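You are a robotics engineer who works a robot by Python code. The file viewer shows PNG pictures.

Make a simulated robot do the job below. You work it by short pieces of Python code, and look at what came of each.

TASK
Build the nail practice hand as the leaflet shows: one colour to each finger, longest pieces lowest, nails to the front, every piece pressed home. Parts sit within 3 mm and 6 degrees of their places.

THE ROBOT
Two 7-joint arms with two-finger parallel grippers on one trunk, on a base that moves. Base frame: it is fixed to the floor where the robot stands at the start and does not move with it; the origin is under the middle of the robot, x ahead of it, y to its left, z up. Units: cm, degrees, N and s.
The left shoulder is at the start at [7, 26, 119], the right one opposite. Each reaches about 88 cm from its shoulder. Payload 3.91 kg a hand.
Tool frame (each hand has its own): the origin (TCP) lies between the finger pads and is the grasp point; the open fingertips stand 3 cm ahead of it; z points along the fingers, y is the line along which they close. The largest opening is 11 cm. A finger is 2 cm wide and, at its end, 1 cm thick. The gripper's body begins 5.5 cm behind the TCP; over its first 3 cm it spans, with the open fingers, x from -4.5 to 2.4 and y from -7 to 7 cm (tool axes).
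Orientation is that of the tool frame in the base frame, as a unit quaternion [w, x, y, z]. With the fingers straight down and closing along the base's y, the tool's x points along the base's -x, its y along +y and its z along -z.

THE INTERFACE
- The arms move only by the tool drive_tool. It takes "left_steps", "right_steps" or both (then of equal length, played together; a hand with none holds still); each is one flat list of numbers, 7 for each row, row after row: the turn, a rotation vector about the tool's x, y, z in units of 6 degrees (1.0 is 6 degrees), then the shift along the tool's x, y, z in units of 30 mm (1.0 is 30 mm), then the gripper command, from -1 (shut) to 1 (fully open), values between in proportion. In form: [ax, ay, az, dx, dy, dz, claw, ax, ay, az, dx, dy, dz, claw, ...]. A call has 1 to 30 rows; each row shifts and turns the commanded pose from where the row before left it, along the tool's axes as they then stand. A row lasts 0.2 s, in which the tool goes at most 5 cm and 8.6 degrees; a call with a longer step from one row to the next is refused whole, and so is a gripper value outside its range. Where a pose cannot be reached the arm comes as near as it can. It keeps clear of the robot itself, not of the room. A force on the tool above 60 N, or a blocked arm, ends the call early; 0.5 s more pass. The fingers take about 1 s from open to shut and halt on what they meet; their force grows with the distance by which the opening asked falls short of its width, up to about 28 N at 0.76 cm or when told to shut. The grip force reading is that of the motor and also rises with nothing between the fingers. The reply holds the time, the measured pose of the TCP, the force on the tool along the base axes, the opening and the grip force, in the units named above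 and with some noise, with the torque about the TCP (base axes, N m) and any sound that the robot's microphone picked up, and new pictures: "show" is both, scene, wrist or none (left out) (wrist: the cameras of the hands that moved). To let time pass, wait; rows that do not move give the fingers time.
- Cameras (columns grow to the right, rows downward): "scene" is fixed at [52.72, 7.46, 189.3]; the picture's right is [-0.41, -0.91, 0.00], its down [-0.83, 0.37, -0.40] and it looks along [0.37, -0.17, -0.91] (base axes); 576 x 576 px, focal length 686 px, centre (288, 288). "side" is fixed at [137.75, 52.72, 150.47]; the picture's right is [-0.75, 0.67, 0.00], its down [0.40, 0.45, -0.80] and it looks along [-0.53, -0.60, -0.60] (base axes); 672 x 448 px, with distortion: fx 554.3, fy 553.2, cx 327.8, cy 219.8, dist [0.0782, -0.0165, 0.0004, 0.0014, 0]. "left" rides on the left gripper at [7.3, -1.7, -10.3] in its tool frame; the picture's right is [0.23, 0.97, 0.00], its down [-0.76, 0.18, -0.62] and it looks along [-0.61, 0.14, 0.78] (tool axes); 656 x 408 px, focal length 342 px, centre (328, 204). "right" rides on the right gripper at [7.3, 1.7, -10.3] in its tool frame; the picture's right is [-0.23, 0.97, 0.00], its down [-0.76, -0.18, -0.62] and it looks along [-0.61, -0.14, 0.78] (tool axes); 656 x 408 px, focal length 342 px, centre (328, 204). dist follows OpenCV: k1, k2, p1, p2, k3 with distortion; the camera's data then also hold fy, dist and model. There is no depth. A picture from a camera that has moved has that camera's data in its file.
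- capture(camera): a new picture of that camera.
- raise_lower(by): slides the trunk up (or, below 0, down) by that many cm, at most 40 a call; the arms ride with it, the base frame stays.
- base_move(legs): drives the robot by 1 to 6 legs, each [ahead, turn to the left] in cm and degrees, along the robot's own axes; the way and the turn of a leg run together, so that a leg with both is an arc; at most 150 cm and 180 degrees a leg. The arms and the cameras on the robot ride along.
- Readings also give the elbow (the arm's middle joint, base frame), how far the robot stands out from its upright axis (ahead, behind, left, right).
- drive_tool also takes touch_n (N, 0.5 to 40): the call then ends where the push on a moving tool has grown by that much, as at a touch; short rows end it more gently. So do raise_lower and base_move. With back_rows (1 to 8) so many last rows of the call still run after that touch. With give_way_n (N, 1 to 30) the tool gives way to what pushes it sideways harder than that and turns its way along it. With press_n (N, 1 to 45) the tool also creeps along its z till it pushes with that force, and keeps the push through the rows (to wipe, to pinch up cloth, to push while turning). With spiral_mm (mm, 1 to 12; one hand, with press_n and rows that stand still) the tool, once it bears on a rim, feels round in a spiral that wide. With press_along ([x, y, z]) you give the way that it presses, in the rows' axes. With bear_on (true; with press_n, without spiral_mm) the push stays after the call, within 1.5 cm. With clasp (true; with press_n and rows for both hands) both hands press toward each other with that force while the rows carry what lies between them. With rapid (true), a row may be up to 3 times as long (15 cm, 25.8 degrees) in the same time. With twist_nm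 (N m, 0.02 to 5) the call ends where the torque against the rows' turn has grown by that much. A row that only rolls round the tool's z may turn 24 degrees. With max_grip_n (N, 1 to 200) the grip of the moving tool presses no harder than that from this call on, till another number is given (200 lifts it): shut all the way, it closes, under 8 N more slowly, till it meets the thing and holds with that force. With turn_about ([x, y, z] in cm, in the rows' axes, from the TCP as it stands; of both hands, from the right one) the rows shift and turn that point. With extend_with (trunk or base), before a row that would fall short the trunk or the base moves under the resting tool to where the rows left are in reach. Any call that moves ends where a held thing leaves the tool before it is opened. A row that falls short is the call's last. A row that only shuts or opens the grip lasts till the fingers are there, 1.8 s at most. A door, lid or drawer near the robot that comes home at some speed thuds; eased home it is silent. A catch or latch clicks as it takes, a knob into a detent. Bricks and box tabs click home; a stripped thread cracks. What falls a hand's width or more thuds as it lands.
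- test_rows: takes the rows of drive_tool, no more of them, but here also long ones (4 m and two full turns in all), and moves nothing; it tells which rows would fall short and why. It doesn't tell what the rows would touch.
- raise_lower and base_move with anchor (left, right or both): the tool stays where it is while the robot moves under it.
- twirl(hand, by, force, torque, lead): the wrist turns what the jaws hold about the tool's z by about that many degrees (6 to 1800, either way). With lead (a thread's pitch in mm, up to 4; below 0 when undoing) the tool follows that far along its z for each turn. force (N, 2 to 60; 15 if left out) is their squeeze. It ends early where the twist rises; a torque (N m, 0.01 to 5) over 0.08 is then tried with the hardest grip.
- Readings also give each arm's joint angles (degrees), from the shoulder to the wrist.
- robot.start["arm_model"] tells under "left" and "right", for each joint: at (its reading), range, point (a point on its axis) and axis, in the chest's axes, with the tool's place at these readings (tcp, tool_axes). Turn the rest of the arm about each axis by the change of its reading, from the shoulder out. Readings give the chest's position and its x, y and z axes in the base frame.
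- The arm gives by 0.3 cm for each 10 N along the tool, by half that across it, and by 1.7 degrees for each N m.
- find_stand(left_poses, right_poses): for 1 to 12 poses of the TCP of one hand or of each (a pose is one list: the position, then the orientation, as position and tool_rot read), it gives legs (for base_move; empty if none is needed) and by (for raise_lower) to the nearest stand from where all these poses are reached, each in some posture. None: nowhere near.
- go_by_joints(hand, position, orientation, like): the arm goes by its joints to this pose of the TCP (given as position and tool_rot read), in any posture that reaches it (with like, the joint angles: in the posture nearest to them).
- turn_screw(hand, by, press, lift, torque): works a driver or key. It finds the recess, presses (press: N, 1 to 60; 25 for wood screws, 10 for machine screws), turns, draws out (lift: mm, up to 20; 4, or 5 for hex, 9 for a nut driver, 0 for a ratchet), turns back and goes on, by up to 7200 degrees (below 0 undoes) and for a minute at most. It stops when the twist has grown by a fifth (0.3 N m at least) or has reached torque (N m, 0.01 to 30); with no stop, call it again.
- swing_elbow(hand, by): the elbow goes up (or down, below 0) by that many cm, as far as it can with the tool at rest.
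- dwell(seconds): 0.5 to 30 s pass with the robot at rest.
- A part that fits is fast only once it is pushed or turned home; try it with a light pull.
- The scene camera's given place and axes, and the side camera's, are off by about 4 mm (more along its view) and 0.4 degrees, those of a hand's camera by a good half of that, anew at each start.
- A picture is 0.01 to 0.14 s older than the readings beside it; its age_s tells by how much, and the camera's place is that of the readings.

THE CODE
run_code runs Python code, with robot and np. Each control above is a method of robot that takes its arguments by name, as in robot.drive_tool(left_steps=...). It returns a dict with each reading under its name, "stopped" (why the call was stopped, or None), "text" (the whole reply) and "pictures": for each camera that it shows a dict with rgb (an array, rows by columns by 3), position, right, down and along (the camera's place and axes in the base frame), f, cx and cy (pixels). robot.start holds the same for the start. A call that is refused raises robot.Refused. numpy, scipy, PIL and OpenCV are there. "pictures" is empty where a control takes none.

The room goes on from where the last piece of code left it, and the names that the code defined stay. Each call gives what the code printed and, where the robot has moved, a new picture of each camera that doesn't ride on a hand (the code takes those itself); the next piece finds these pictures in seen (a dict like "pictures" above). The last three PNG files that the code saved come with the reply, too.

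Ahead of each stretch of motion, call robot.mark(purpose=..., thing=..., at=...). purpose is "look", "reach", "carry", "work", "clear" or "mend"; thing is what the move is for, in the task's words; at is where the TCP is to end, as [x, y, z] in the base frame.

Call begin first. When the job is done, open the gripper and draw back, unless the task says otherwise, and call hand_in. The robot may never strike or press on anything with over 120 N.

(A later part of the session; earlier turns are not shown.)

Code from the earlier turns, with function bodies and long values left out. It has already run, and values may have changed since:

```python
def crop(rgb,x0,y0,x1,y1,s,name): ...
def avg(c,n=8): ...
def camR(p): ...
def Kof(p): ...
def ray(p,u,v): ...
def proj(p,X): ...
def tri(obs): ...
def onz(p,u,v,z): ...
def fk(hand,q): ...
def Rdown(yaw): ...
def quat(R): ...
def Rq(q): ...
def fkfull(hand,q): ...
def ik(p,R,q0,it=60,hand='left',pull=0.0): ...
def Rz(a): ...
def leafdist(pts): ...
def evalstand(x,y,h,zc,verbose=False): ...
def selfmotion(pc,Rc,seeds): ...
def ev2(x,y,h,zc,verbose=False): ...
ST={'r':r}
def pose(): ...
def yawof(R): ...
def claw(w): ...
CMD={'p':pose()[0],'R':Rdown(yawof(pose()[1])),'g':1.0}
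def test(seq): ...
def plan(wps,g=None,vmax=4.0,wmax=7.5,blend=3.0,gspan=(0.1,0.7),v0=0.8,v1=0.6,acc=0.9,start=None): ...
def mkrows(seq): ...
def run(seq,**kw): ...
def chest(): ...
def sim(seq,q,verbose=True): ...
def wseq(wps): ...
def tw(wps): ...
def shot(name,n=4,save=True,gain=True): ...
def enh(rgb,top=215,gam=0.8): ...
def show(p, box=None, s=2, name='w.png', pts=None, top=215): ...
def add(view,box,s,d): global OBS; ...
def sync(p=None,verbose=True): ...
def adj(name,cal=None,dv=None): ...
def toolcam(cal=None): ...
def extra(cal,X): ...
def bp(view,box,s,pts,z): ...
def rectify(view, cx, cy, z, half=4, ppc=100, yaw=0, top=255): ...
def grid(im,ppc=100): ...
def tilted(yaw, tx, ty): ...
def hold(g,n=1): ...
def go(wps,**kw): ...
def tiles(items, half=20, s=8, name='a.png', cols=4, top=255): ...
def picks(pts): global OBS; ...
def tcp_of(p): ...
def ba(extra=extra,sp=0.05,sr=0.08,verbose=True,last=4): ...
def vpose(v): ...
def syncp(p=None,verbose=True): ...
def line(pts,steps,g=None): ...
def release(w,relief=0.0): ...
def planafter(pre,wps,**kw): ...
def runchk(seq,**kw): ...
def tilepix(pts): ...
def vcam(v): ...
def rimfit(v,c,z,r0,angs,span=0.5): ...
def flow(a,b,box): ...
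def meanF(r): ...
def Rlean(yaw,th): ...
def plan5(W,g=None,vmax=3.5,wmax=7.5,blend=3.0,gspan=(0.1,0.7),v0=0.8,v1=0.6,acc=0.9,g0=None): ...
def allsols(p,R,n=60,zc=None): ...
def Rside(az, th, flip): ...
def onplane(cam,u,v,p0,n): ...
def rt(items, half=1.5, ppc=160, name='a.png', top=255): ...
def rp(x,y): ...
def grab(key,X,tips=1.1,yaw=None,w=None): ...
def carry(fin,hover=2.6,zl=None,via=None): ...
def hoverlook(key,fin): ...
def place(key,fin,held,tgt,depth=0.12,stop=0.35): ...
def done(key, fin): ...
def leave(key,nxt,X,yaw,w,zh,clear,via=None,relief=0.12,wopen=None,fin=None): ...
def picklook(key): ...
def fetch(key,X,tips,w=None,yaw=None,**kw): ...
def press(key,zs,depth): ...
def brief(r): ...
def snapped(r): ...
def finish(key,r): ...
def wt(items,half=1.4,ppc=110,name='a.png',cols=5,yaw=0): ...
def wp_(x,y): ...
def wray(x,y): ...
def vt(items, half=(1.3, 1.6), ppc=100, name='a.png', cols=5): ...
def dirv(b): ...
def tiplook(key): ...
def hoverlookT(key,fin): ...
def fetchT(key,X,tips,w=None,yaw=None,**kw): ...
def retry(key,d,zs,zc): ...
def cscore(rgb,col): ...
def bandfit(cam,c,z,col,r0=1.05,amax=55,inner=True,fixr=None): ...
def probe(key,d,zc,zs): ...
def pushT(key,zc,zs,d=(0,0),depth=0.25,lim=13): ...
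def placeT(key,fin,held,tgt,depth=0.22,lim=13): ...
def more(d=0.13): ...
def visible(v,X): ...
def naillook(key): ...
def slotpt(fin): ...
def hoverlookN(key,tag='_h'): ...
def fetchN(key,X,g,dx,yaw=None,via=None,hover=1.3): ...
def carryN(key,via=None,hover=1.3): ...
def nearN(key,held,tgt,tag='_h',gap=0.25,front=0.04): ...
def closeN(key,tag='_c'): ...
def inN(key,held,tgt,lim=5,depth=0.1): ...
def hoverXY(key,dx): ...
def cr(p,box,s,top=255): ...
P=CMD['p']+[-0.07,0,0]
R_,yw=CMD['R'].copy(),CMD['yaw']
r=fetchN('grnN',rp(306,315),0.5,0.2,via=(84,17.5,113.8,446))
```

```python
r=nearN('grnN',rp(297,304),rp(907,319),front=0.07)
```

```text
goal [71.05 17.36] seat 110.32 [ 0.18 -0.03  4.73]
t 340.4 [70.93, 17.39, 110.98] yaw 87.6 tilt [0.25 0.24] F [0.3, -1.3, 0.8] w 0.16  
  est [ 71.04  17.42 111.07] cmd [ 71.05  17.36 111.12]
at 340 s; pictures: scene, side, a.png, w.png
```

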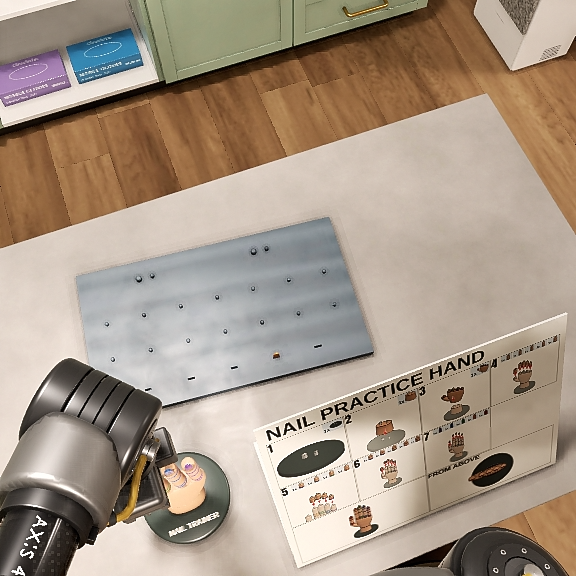

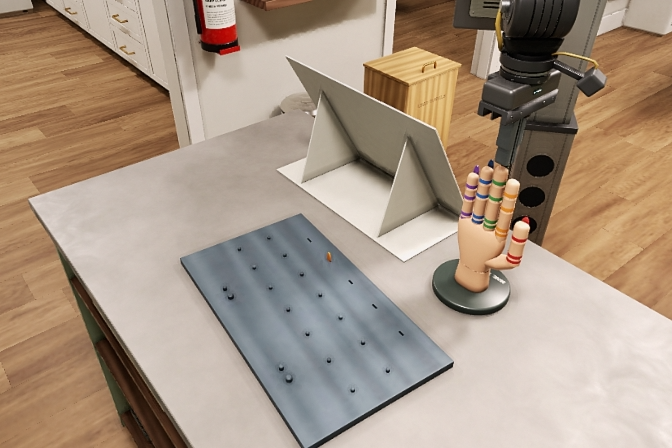

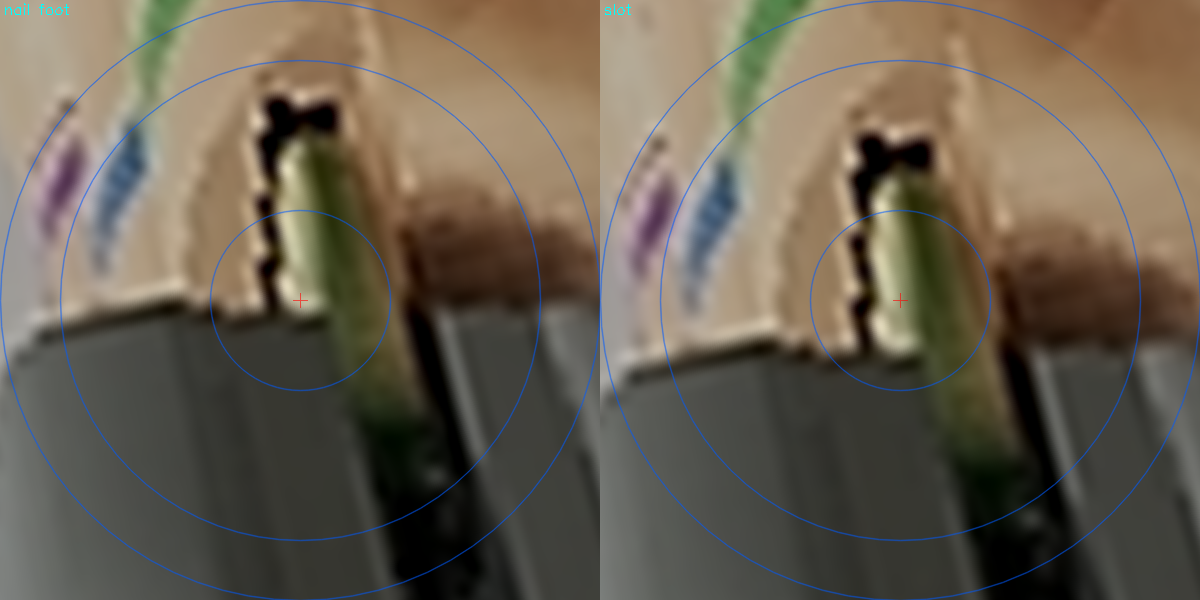

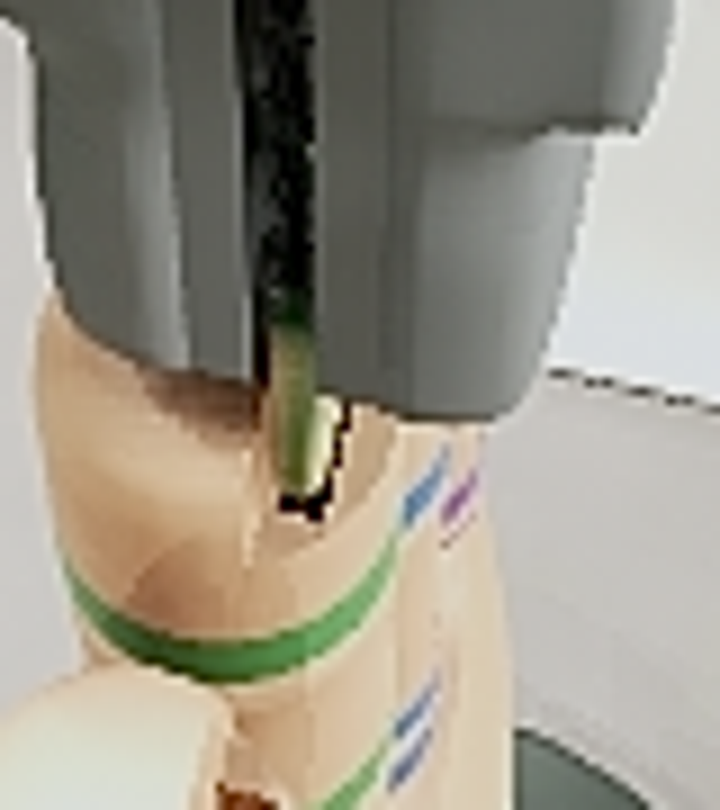

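```python
r=inN('grnN',rp(308,135+162),rp(895,138+175),lim=7,depth=-0.1)
```

```text
d [ 0.   -0.02]
t 342.4 [70.99, 17.28, 110.62] yaw 87.7 tilt [0.33 0.32] F [-0.1, 0.6, 4.8] w 0.16  ['heard: snap']
['left_mean force: [-0.22, 1.4, 5.78]', 'heard: snap']
  est [ 70.96  17.3  110.7 ] cmd [ 71.05  17.34 110.42]
at 342 s; pictures: scene, side, a.png, w.png
```

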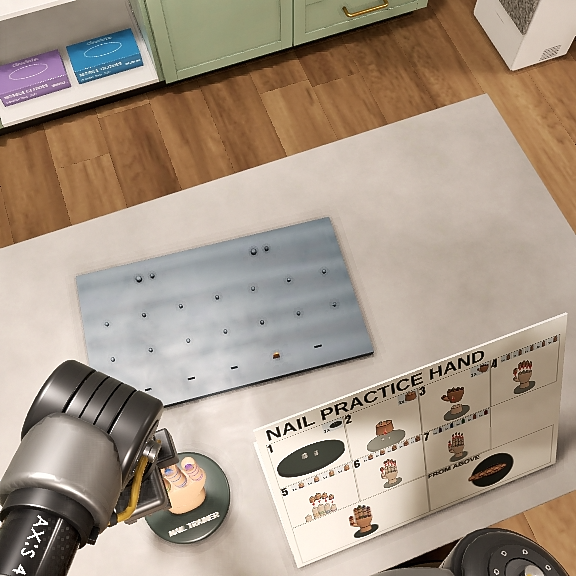

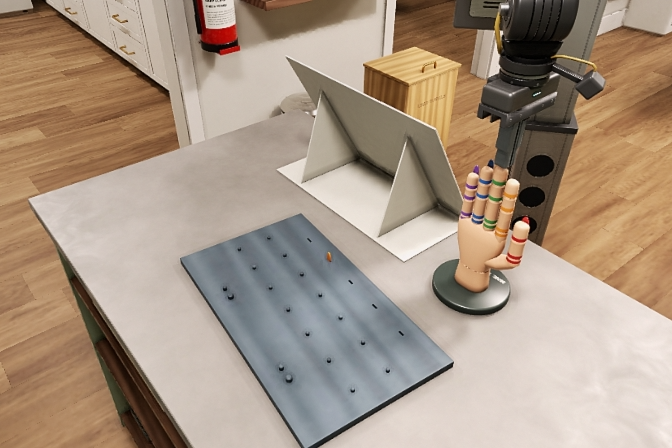

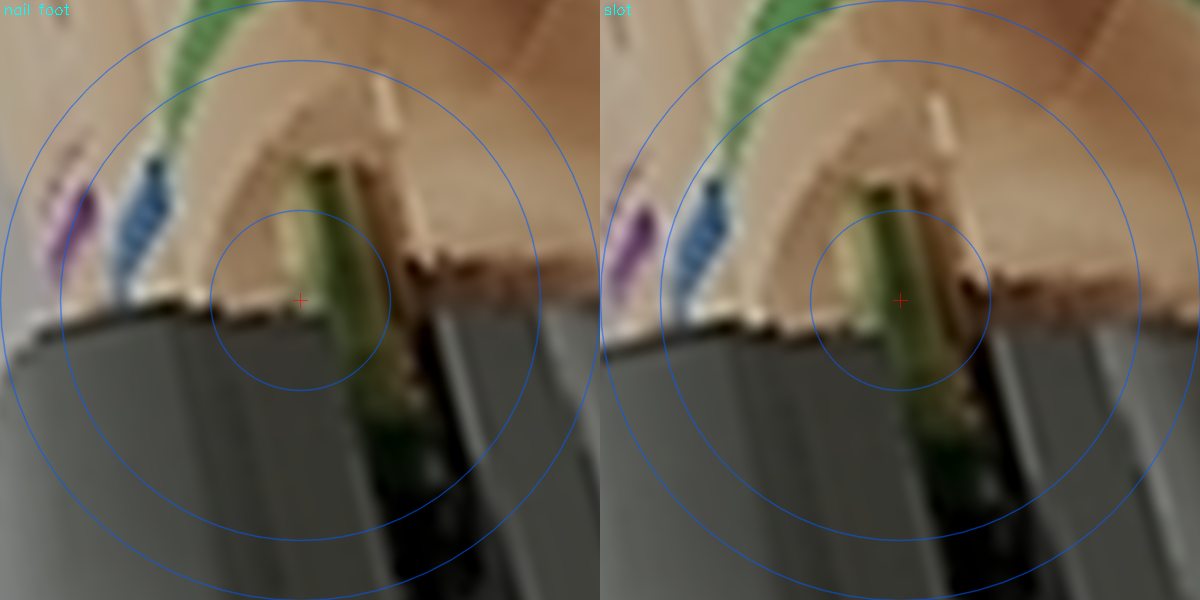

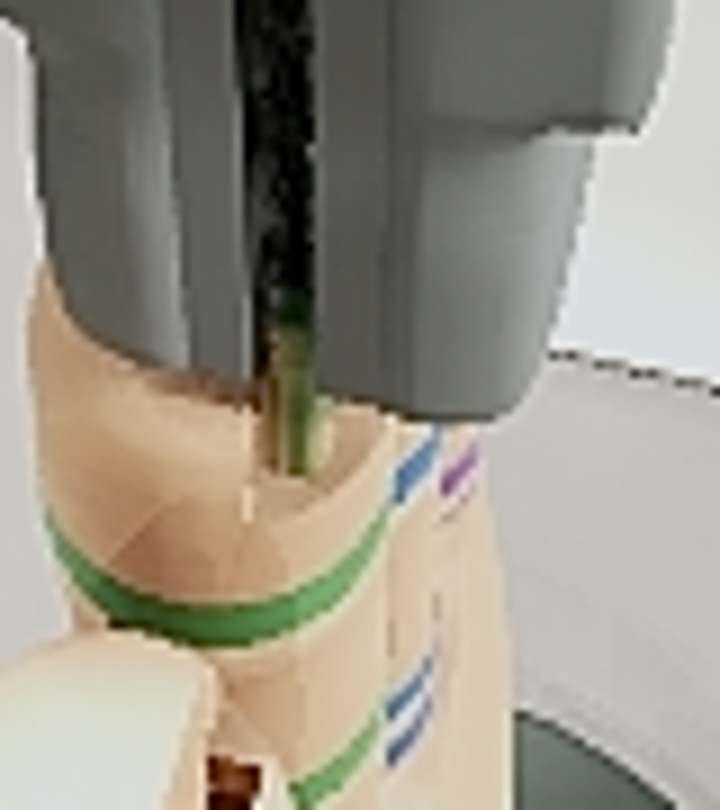

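```python
r=leave('grnN','orgN',hoverXY('orgN',-0.1),440.8,1.8,90.0,108.9,relief=0.2,via=(86,15.5,111,445))
if r: naillook('orgN')
```

```text
t 343.3 [71.06, 17.44, 110.62] yaw 87.6 tilt [ 0.16 -0.17] F [-0.6, 0.3, 0.3] w 1.32  
t 346.6 [86.04, -4.36, 89.76] yaw 80.8 tilt [0.19 0.31] F [0.0, -0.4, -0.1] w 1.76  
  q [41.0, 89.2, -74.1, 103.6, -57.9, -8.4, 57.7] chest 131.23 elbow [77.8, 13.18, 129.0]
  est [86.09 -4.38 89.84] yaw 80.88 tilt [0.31 0.29]
at 347 s; pictures: scene, side, a.png, w.png
```

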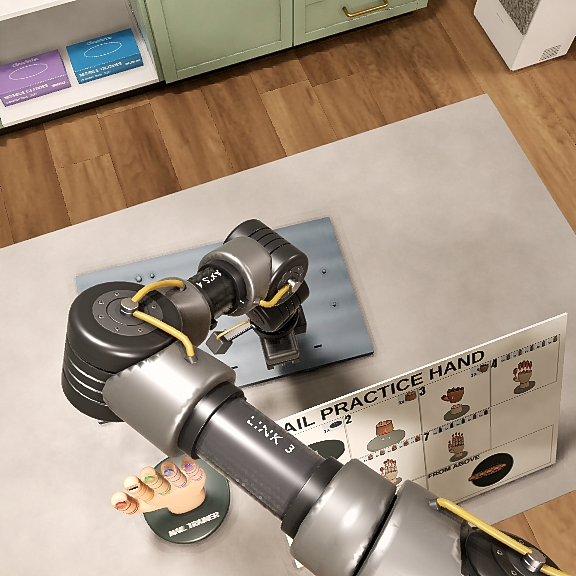

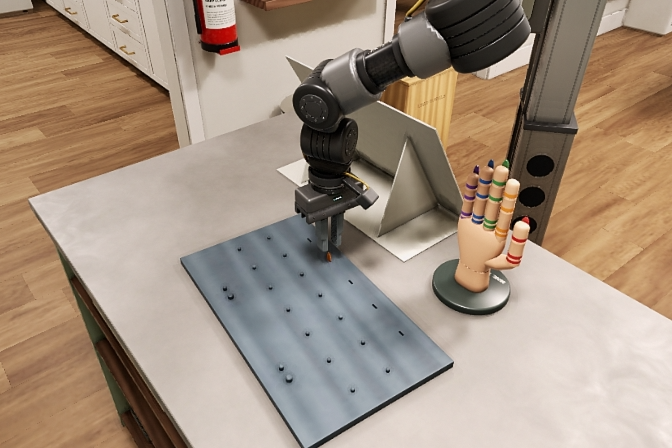

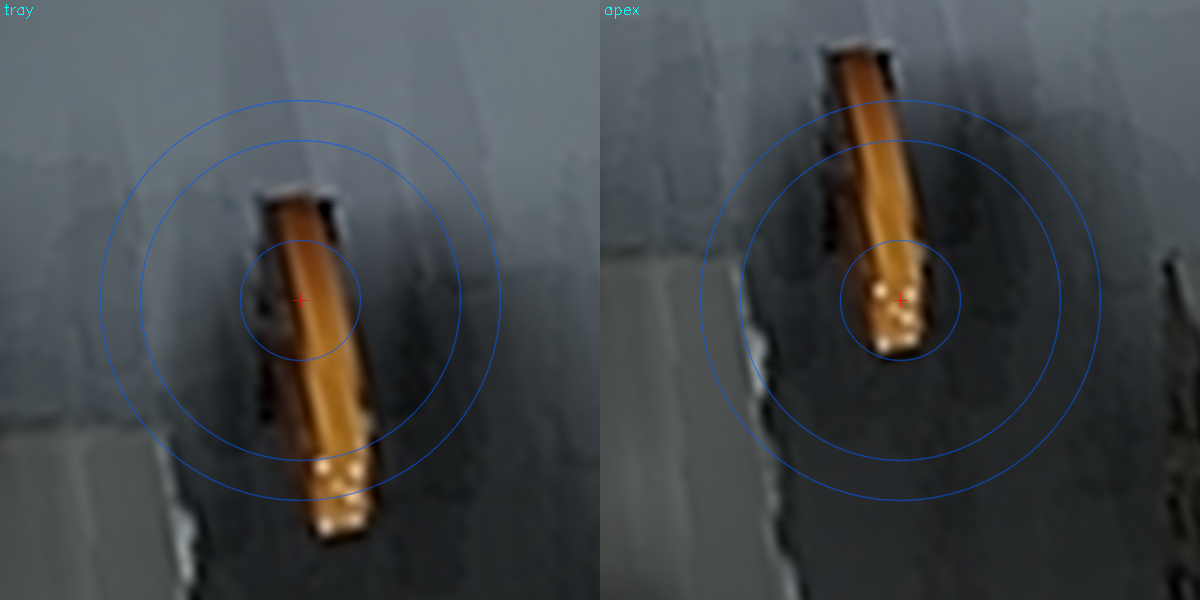

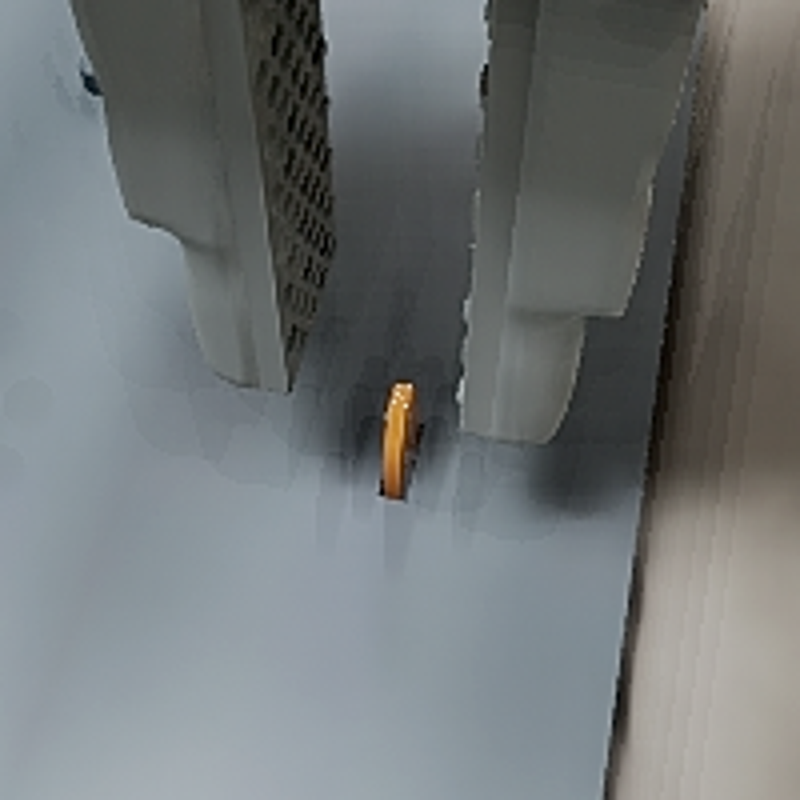

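```python
r=fetchN('orgN',rp(298,310),0.55,-0.1,via=(85,21,113,446))
```

```text
t 348.3 [85.98, -4.41, 87.7] yaw 80.4 tilt [0.35 0.3 ] F [-0.1, -0.2, 0.2] w 0.13  
  q [39.0, 87.3, -75.5, 101.1, -54.4, -9.1, 56.0] chest 131.23 elbow [78.25, 12.94, 128.06]
  held {'key': 'orgN', 'foot': np.float64(4.301453592573679), 'top': np.float64(2.5514535925736794), 'w': 0.13}
28.3
t 352.2 [71.08, 20.03, 112.32] yaw 87.6 tilt [0.08 0.08] F [0.3, -0.3, 0.2] w 0.13  
  q [55.6, 146.4, -83.2, 126.8, -62.1, 14.3, 38.2] chest 131.26 elbow [50.65, 27.49, 148.33]
  est [ 71.18  20.03 112.35] yaw 87.54 tilt [ 0.06 -0.03]
at 352 s; pictures: scene, side, a.png, w.png
```

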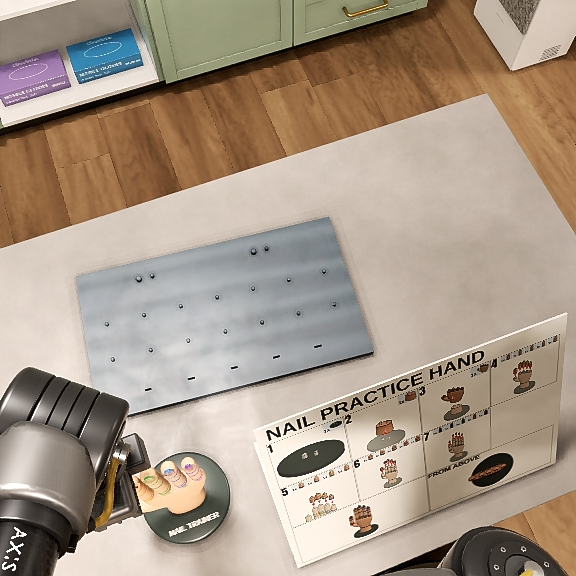

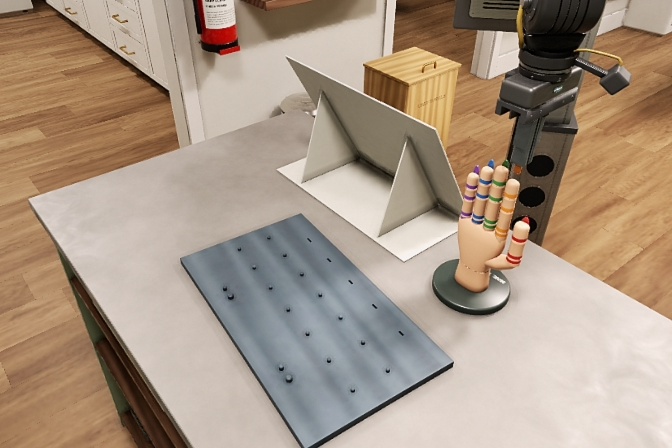

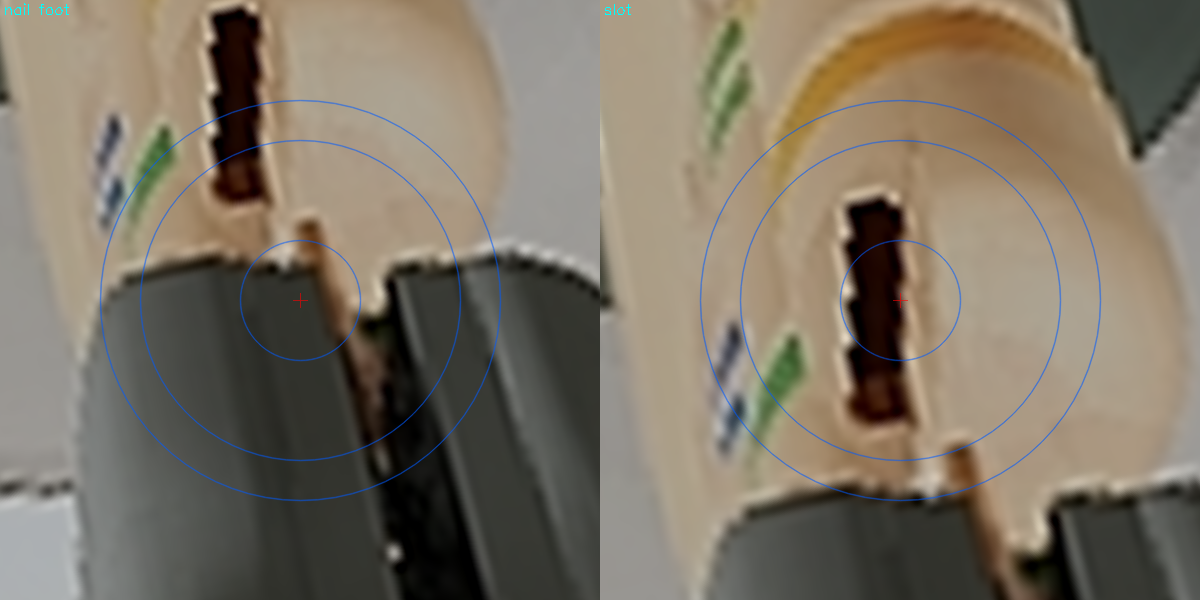

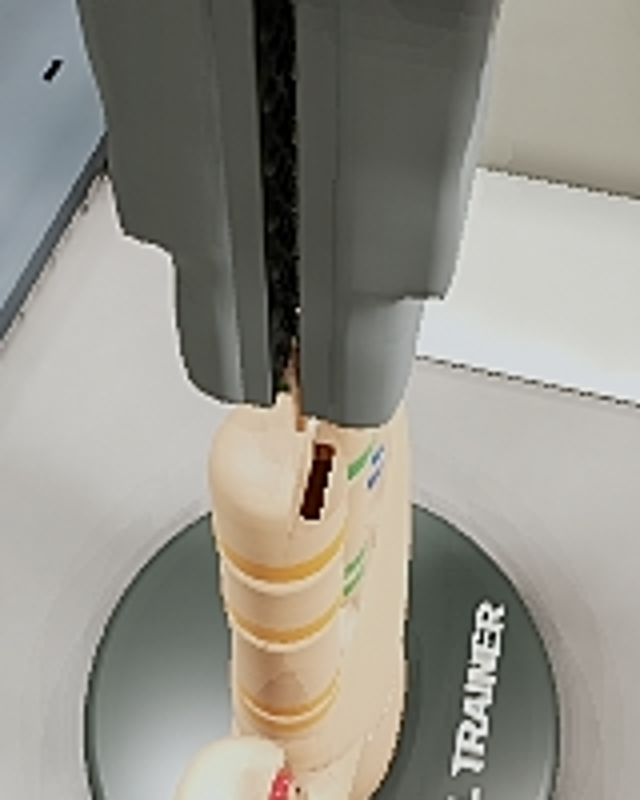

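```python
r=nearN('orgN',rp(299,325),rp(875.5,312),front=0.06,gap=0.33)
```

```text
goal [71.05 20.08] seat 109.42 [-0.22 -0.03  4.85]
t 353.8 [71.01, 20.01, 110.27] yaw 87.6 tilt [0. 0.] F [-0.1, -0.7, -0.5] w 0.13  
  est [ 71.09  20.   110.27] cmd [ 71.05  20.08 110.3 ]
at 354 s; pictures: scene, side, a.png, w.png
```

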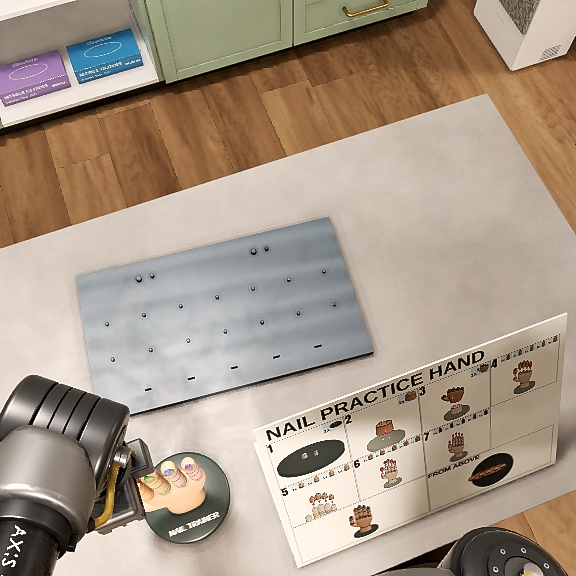

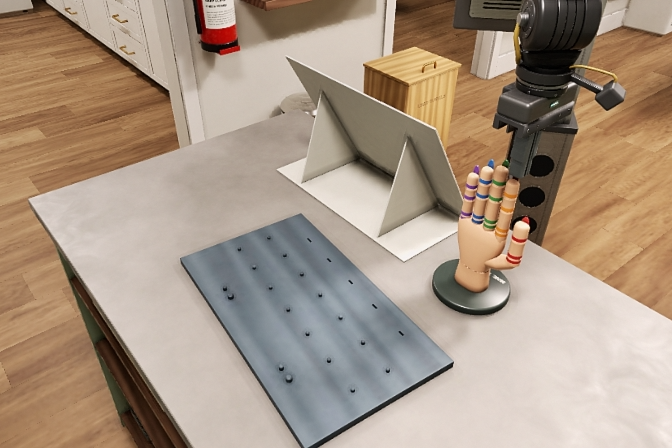

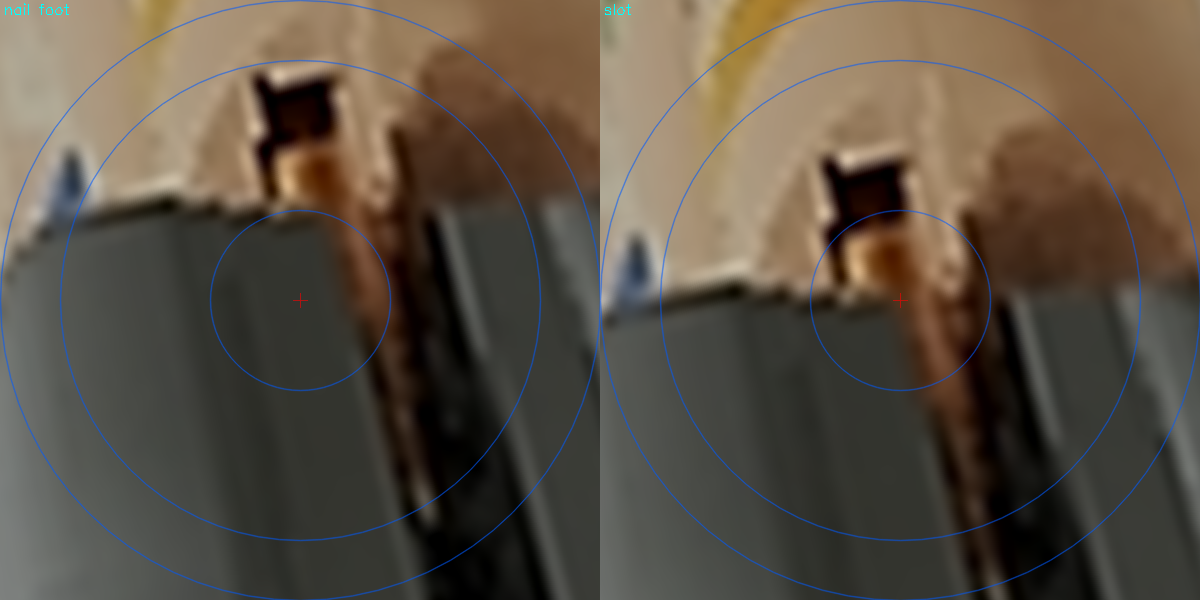

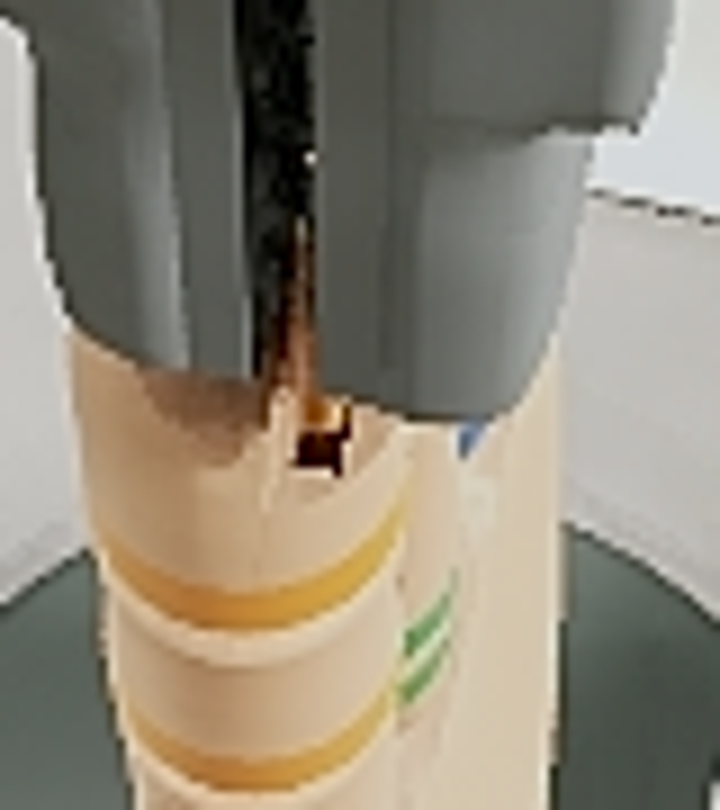

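```python
r=inN('orgN',rp(308,298),rp(866,332),lim=7,depth=-0.14)
```

```text
d [-0.    0.03]
t 355.8 [71.09, 20.19, 109.66] yaw 87.6 tilt [ 0.16 -0.  ] F [0.2, 0.8, 5.5] w 0.13  ['heard: snap']
['left_mean force: [0.33, 0.11, 5.24]', 'heard: snap']
  est [ 71.08  20.12 109.73] cmd [ 71.04  20.1  109.56]
at 356 s; pictures: scene, side, a.png, w.png
```

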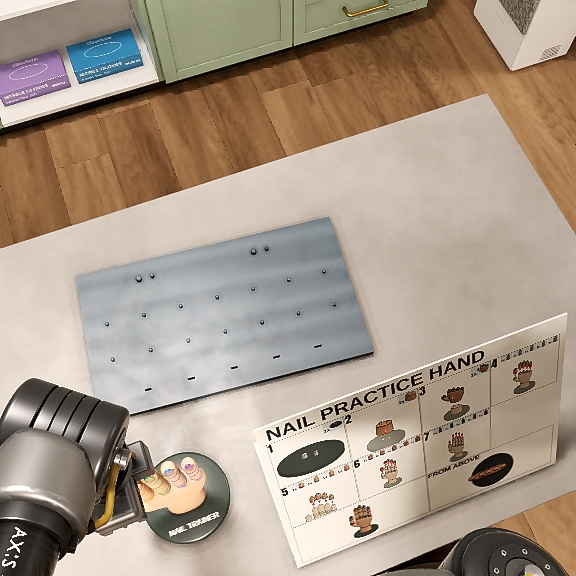

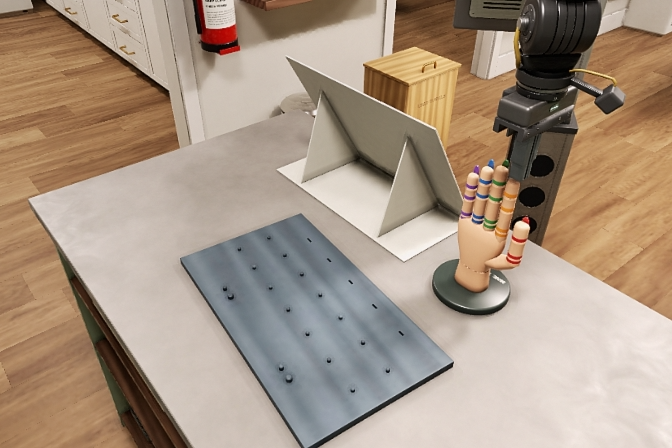

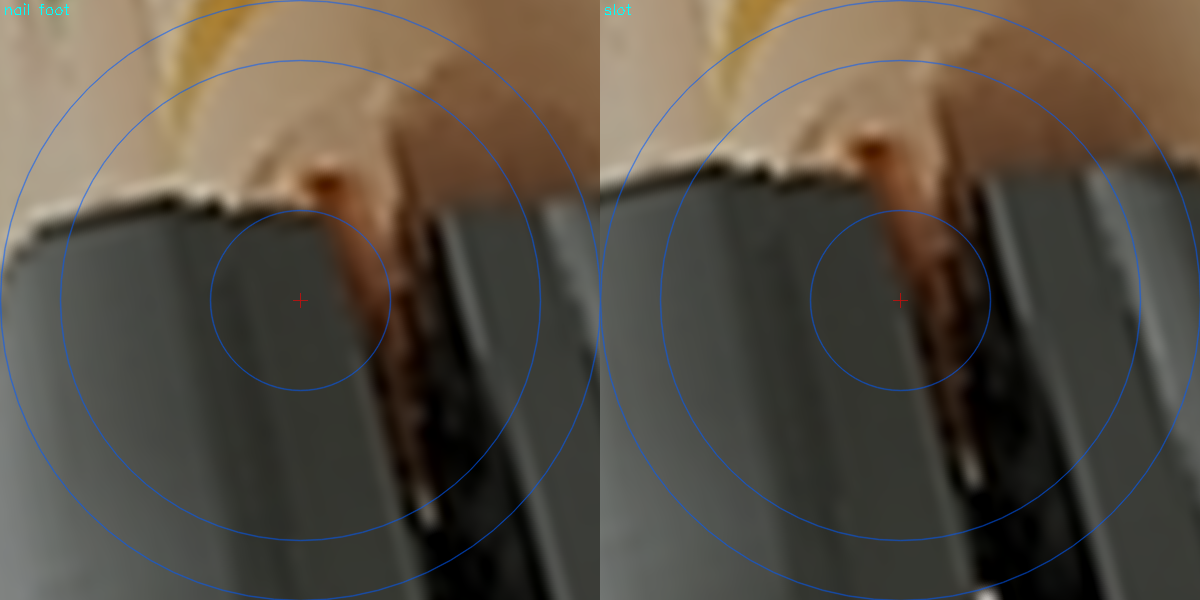

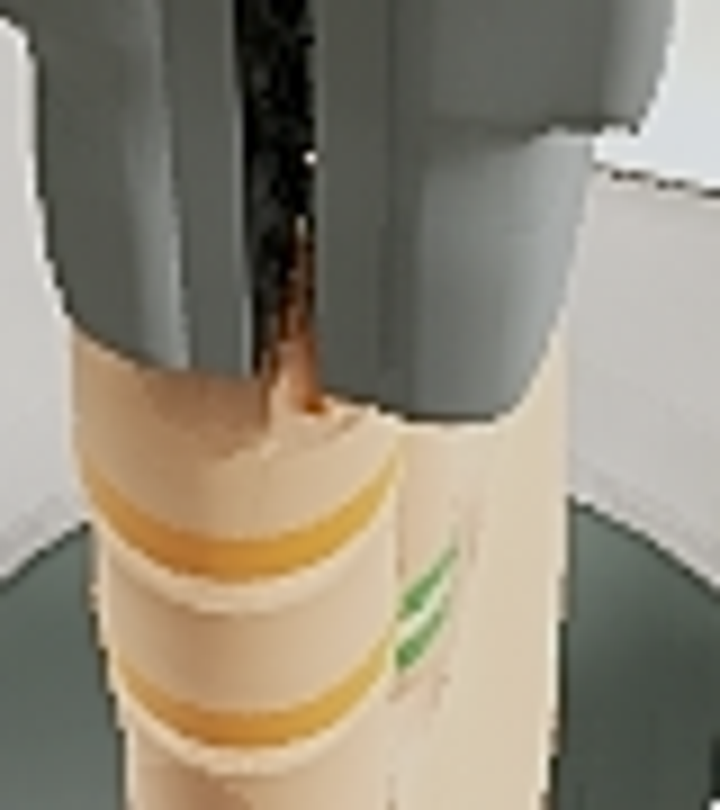

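```python
TH=-48; Rg=Rlean(357.8,TH); Cw=np.array([71.63,16.42,85.7]); Tg=Cw-Rg[:,2]*2.2; Tp=Tg-Rg[:,2]*4.5
print(Tg,Tp,Rg.round(2))
def gpts(w):
    P=[]
    for s in(-1,1):
        for z in np.linspace(3,-5.5,12):
            for x in(-1,1):
                for y in (w/2,w/2+(1.1 if z>1.2 else 2.2)): P.append((x,s*y,z))
    for z in(-5.5,-7,-8.5):
        for x in np.linspace(-4.5,2.4,5):
            for y in np.linspace(-7,7,9): P.append((x,y,z))
    for z in(-10,-13,-17,-22):
        for a in np.linspace(0,2*np.pi,16): P.append((5.5*np.cos(a),(7.5 if z>-14 else 5.5)*np.sin(a),z))
    for d in np.array(np.meshgrid([-2,2.5],[-2.5,2.5],[-3,1.5])).T.reshape(-1,3): P.append(np.array([7.3,-1.7,-10.3])+d)
    return np.array(P)
BOX=[((69.8,12,89.3),(73.5,21,97.5)),((70.3,12,97),(72.8,20.9,108.5)),((70.5,19,89.8),(73.2,24.2,101)),((69.6,13.5,83),(73.7,19.3,89.3)),((55,-39,82),(74.5,4.5,109))]
def clr(seq):
    for k,(p,R,g,yw) in enumerate(seq):
        Q=p+gpts((g+1)*5.5)@R.T
        d=[np.linalg.norm(np.maximum(0,np.maximum(np.array(a)-Q,Q-np.array(b))),axis=1).min() for a,b in BOX]
        print(k,p.round(1),round(yw),np.round(d,1),'zmin %.1f'%Q[:,2].min())
x,y,z=CMD['p'];z+=0.18
W=[(x,y,z,447.8,0),(x,y+0.1,113.2,447.8,0),(84,18.5,111.5,420,0),(84,16.2,100,376,-24),(*(Tp-Rg[:,2]*3),357.8,TH),(*Tp,357.8,TH)]
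seqW=plan5(W,g=7.8,g0=claw(1.3),blend=[1.6,6,5,2],gspan=(0.25,0.7),vmax=3.8,wmax=8)
clr(seqW)
seq0=[(CMD['p']+[0,0,0.18],CMD['R'].copy(),claw(1.3),CMD['yaw'])]*3
test(seq0+seqW)
```

```text
[73.26 16.36 87.17] [76.61 16.23 90.18] [[ 0.67 -0.04 -0.74]
 [-0.03 -1.    0.03]
 [-0.74 -0.   -0.67]]
0 [ 71.   20.1 110.5] 448 [10.   0.   6.5 18.2 13. ] zmin 107.5
1 [ 71.1  20.2 112.1] 448 [11.6  0.6  8.1 19.8 14. ] zmin 109.1
2 [ 73.2  19.9 112.9] 443 [12.4  1.4  8.9 20.6 14.2] zmin 109.9
3 [ 76.5  19.5 112.5] 436 [12.   2.   8.6 20.2 13.8] zmin 109.5
4 [ 79.9  19.  112. ] 428 [12.2  4.9  9.2 20.1 13.9] zmin 108.9
5 [ 82.4  18.6 111. ] 421 [12.4  6.5  9.8 19.8 13.9] zmin 108.0
6 [ 83.7  18.2 109.7] 414 [11.9  7.4  9.7 19.  13.8] zmin 106.5
7 [ 84.   17.8 108. ] 407 [10.7  7.1  8.8 17.6 13. ] zmin 104.7
8 [ 84.   17.4 106.2] 400 [ 9.5  6.4  7.9 16.1 12.2] zmin 102.7
9 [ 84.   17.1 104.5] 393 [ 8.5  6.2  7.4 14.7 11.5] zmin 100.8
10 [ 84.   16.7 102.7] 386 [ 7.7  6.4  7.3 13.3 11. ] zmin 98.9
11 [ 83.8  16.4 100.9] 380 [ 7.1  7.1  7.2 11.9 10.4] zmin 97.1
12 [83.1 16.2 98.9] 374 [ 6.4  7.1  6.7 10.2  9.5] zmin 95.2
13 [82.  16.2 97. ] 369 [5.4 6.3 5.7 8.1 8.6] zmin 93.4
14 [80.7 16.2 94.9] 364 [4.2 6.  4.5 5.9 7.6] zmin 91.6
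15 [79.5 16.2 93.2] 360 [3.1 6.4 3.5 4.  6.7] zmin 90.2
16 [78.1 16.2 91.6] 358 [1.6 6.2 2.1 2.  6. ] zmin 88.8
17 [77.  16.2 90.6] 358 [0.5 5.2 1.2 1.1 5.7] zmin 87.8
18 [76.6 16.2 90.2] 358 [0.4 4.7 1.1 1.  5.5] zmin 87.4
22 left hand would fall short: row 20, 21 (row 20: joint 1 at its end (1 is at the shoulder); short by 1.6 cm and 3.0 degrees; another posture of the arm reaches the last pose; with extend_with the robot looks for a place from which the rows are in reach)
at 356 s; pictures: scene, side
```

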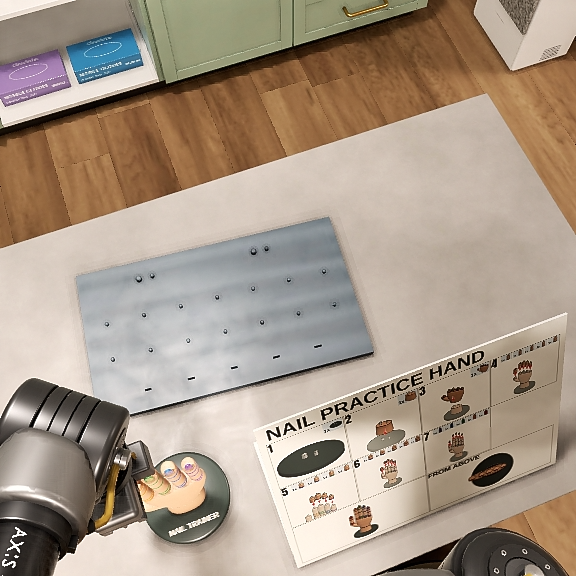

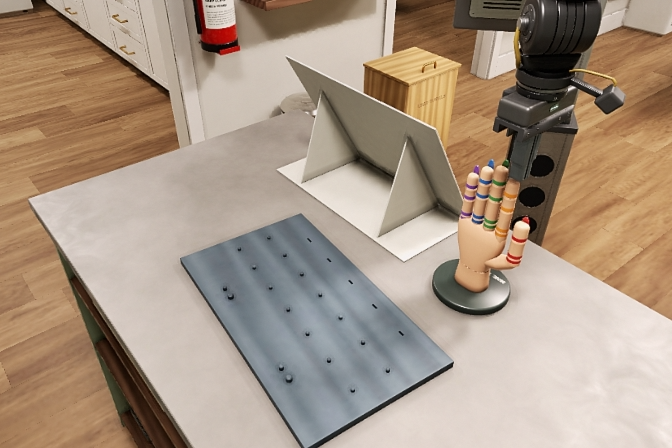

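```python
am=robot.start['arm_model']['left'];print(am)
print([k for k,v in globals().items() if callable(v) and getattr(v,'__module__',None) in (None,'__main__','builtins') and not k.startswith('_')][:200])
print(ST['r']['text'])
```

```text
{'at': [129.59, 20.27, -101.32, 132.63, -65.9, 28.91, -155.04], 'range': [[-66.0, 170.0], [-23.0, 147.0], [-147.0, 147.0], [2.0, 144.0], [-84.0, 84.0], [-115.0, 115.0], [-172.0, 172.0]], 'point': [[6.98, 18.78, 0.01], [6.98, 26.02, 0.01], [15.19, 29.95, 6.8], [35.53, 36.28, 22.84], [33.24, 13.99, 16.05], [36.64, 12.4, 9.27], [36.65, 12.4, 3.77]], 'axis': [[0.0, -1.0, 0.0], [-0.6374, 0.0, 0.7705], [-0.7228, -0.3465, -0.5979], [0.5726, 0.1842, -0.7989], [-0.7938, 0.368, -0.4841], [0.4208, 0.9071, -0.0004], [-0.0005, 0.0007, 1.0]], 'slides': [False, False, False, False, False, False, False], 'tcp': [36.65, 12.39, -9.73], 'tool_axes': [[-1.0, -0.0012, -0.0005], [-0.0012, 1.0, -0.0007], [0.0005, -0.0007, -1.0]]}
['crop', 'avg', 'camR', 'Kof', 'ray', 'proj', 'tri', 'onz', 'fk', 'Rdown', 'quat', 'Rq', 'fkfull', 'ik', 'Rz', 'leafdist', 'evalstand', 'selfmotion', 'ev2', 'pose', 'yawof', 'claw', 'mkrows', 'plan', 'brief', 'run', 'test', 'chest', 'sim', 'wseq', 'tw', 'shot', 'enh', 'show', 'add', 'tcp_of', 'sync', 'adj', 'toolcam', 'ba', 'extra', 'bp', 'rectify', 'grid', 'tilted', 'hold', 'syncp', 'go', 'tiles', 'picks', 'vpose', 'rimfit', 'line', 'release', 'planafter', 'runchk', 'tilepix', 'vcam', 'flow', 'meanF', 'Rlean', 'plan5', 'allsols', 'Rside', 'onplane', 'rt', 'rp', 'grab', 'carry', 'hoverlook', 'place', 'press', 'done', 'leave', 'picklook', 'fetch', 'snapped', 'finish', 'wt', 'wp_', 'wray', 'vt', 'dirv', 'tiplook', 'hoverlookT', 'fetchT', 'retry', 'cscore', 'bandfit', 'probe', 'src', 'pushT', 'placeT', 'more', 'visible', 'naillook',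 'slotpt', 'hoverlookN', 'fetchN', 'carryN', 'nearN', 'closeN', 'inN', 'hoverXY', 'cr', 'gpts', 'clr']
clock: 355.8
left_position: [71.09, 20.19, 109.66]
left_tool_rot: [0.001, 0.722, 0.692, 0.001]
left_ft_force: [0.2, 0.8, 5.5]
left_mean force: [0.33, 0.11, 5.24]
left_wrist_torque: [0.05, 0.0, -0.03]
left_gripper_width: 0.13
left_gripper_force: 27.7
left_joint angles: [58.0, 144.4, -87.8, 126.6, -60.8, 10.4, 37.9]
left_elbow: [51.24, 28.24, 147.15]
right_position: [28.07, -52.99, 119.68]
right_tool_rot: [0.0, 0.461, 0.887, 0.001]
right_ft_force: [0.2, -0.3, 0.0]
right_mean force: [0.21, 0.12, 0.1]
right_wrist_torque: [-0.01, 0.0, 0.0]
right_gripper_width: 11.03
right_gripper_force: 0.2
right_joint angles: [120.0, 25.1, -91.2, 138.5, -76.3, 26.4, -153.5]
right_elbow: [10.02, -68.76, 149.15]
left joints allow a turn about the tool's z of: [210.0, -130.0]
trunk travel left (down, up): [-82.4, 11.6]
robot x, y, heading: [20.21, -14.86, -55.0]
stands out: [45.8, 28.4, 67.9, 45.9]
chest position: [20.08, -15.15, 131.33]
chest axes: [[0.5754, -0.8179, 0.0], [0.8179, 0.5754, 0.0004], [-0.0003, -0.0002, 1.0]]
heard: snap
at 356 s; pictures: none, as the robot has not moved
```

```python
q0=ST['r']['left_joint angles']
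sim(seqW,q0)
for nm,P in(('Tp',Tp),('Tg',Tg)):
    print(nm)
    for o in allsols(P,Rg,n=50): print('  ',np.round(o[0]),o[1].round(0),round(o[2],1),round(o[3]))
def tryW(W,**kw):
    s=plan5(W,g=7.8,g0=claw(1.3),gspan=(0.25,0.7),vmax=3.8,wmax=8,**kw)
    ext=[(Tp+(Tg-Tp)*f,Rg,claw(7.4),357.8) for f in(0.33,0.66,1)]
    t=robot.test_rows(left_steps=mkrows(seq0[:1]+s+ext));print(len(s),t['text'][:260]);return s
A=[(x,y,z,447.8,0),(x,y+0.1,113.2,447.8,0)]
for mid in ([(84,18.5,111.5,420,0),(81.5,16,95.5,372,-36)],[(83,16,112,430,0),(82,16,103,418,-6),(81.5,16,95.5,372,-36)],[(86,14,111,420,0),(88,10,98,380,-10),(82,15,95.5,362,-40)],[(88,17,111,420,0),(90,16,98,370,-25),(82,16,95.5,358,-46)]):
    tryW(A+mid+[(*Tp,357.8,TH)],blend=[1.6]+[5]*len(mid))
```

```text
0 [ 71.04  20.12 110.51] 448 [ 57. 145. -86. 127. -61.  12.  38.] 0.0 elb [ 51.08  28.04 147.41] 26.7
2 [ 73.16  19.92 112.92] 443 [ 54. 144. -81. 124. -62.  16.  34.] 0.0 elb [ 52.25  27.09 148.87] 28.6
4 [ 79.92  19.02 111.95] 428 [ 49. 135. -78. 113. -62.  18.  19.] 0.0 elb [ 58.75  25.62 147.79] 28.8
6 [ 83.75  18.17 109.69] 414 [ 44. 126. -76. 103. -62.  21.   3.] 0.0 elb [ 64.15  23.51 146.35] 28.7
8 [ 84.    17.45 106.23] 400 [ 38. 119. -77.  97. -62.  25. -12.] 0.0 elb [ 68.19  21.53 144.38] 27.3
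10 [ 84.    16.74 102.69] 386 [ 31. 112. -75.  90. -64.  30. -27.] 0.0 elb [ 71.93  19.28 141.52] 26.2
12 [83.14 16.24 98.94] 374 [ 23. 103. -71.  81. -69.  35. -45.] 0.0 elb [ 75.24  16.83 137.19] 25.6
14 [80.66 16.16 94.95] 364 [ 14.  91. -63.  65. -84.  37. -69.] 0.9 elb [ 77.46  14.35 129.65] 22.4
16 [78.09 16.17 91.56] 358 [  48.   82. -107.   56.  -84.   45.  -81.] 1.3 elb [ 78.83  10.96 125.13] 18.4
18 [76.61 16.23 90.18] 358 [  45.   83. -107.   62.  -80.   45.  -75.] 0.0 elb [ 78.48  11.73 125.4 ] 18.6
Tp
   [ 32.  83. -91.  60. -84.  43. -78.] [ 78.  12. 125.] 18.3 0
   [  52.   83. -116.   63.  -77.   47.  -74.] [ 79.  12. 126.] 18.7 7
   [ 69.  59. 139.  65.  73.  49.  22.] [ 82.   0. 123.] 16.7 8
   [  76.   82. -147.   67.  -67.   51.  -67.] [ 79.  11. 127.] 19.0 0
   [ 86.  63. 145.  74.  39.  58.  -0.] [ 82.   1. 128.] 19.2 2
Tg
   [-10.  80. -42.  64. -84.  33. -74.] [ 76.  15. 123.] 16.7 0
   [ 20.  84. -84.  69. -71.  42. -66.] [ 77.  13. 125.] 17.0 13
   [  45.   84. -114.   71.  -64.   45.  -62.] [ 78.  13. 126.] 17.0 20
   [ 55.  52. 136.  64.  84.  33.  25.] [ 80.  -1. 117.] 11.9 0
   [ 71.  58. 147.  74.  55.  48.   8.] [ 82.  -0. 123.] 16.1 0
   [  71.   83. -147.   74.  -54.   48.  -57.] [ 79.  11. 127.] 17.0 0
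   [169. 100. 138.  64. -84.  33. -74.] [ 76.  15. 123.] 16.7 0
18 every row is in reach
19 every row is in reach
20 left hand would fall short: row 19, 20, 21, 22, 23, 24 (row 19: joint 1 at its end (1 is at the shoulder); short by 0.7 cm and 1.0 degrees; another posture of the arm reaches the last pose; with extend_with the robot looks for a place from which the rows are i
21 left hand would fall short: row 19, 20, 21, 23, 24, 25 (row 19: joint 1 at its end (1 is at the shoulder); short by 1.3 cm and 1.0 degrees; another posture of the arm reaches the last pose; with extend_with the robot looks for a place from which the rows are i
at 356 s; pictures: scene, side
```

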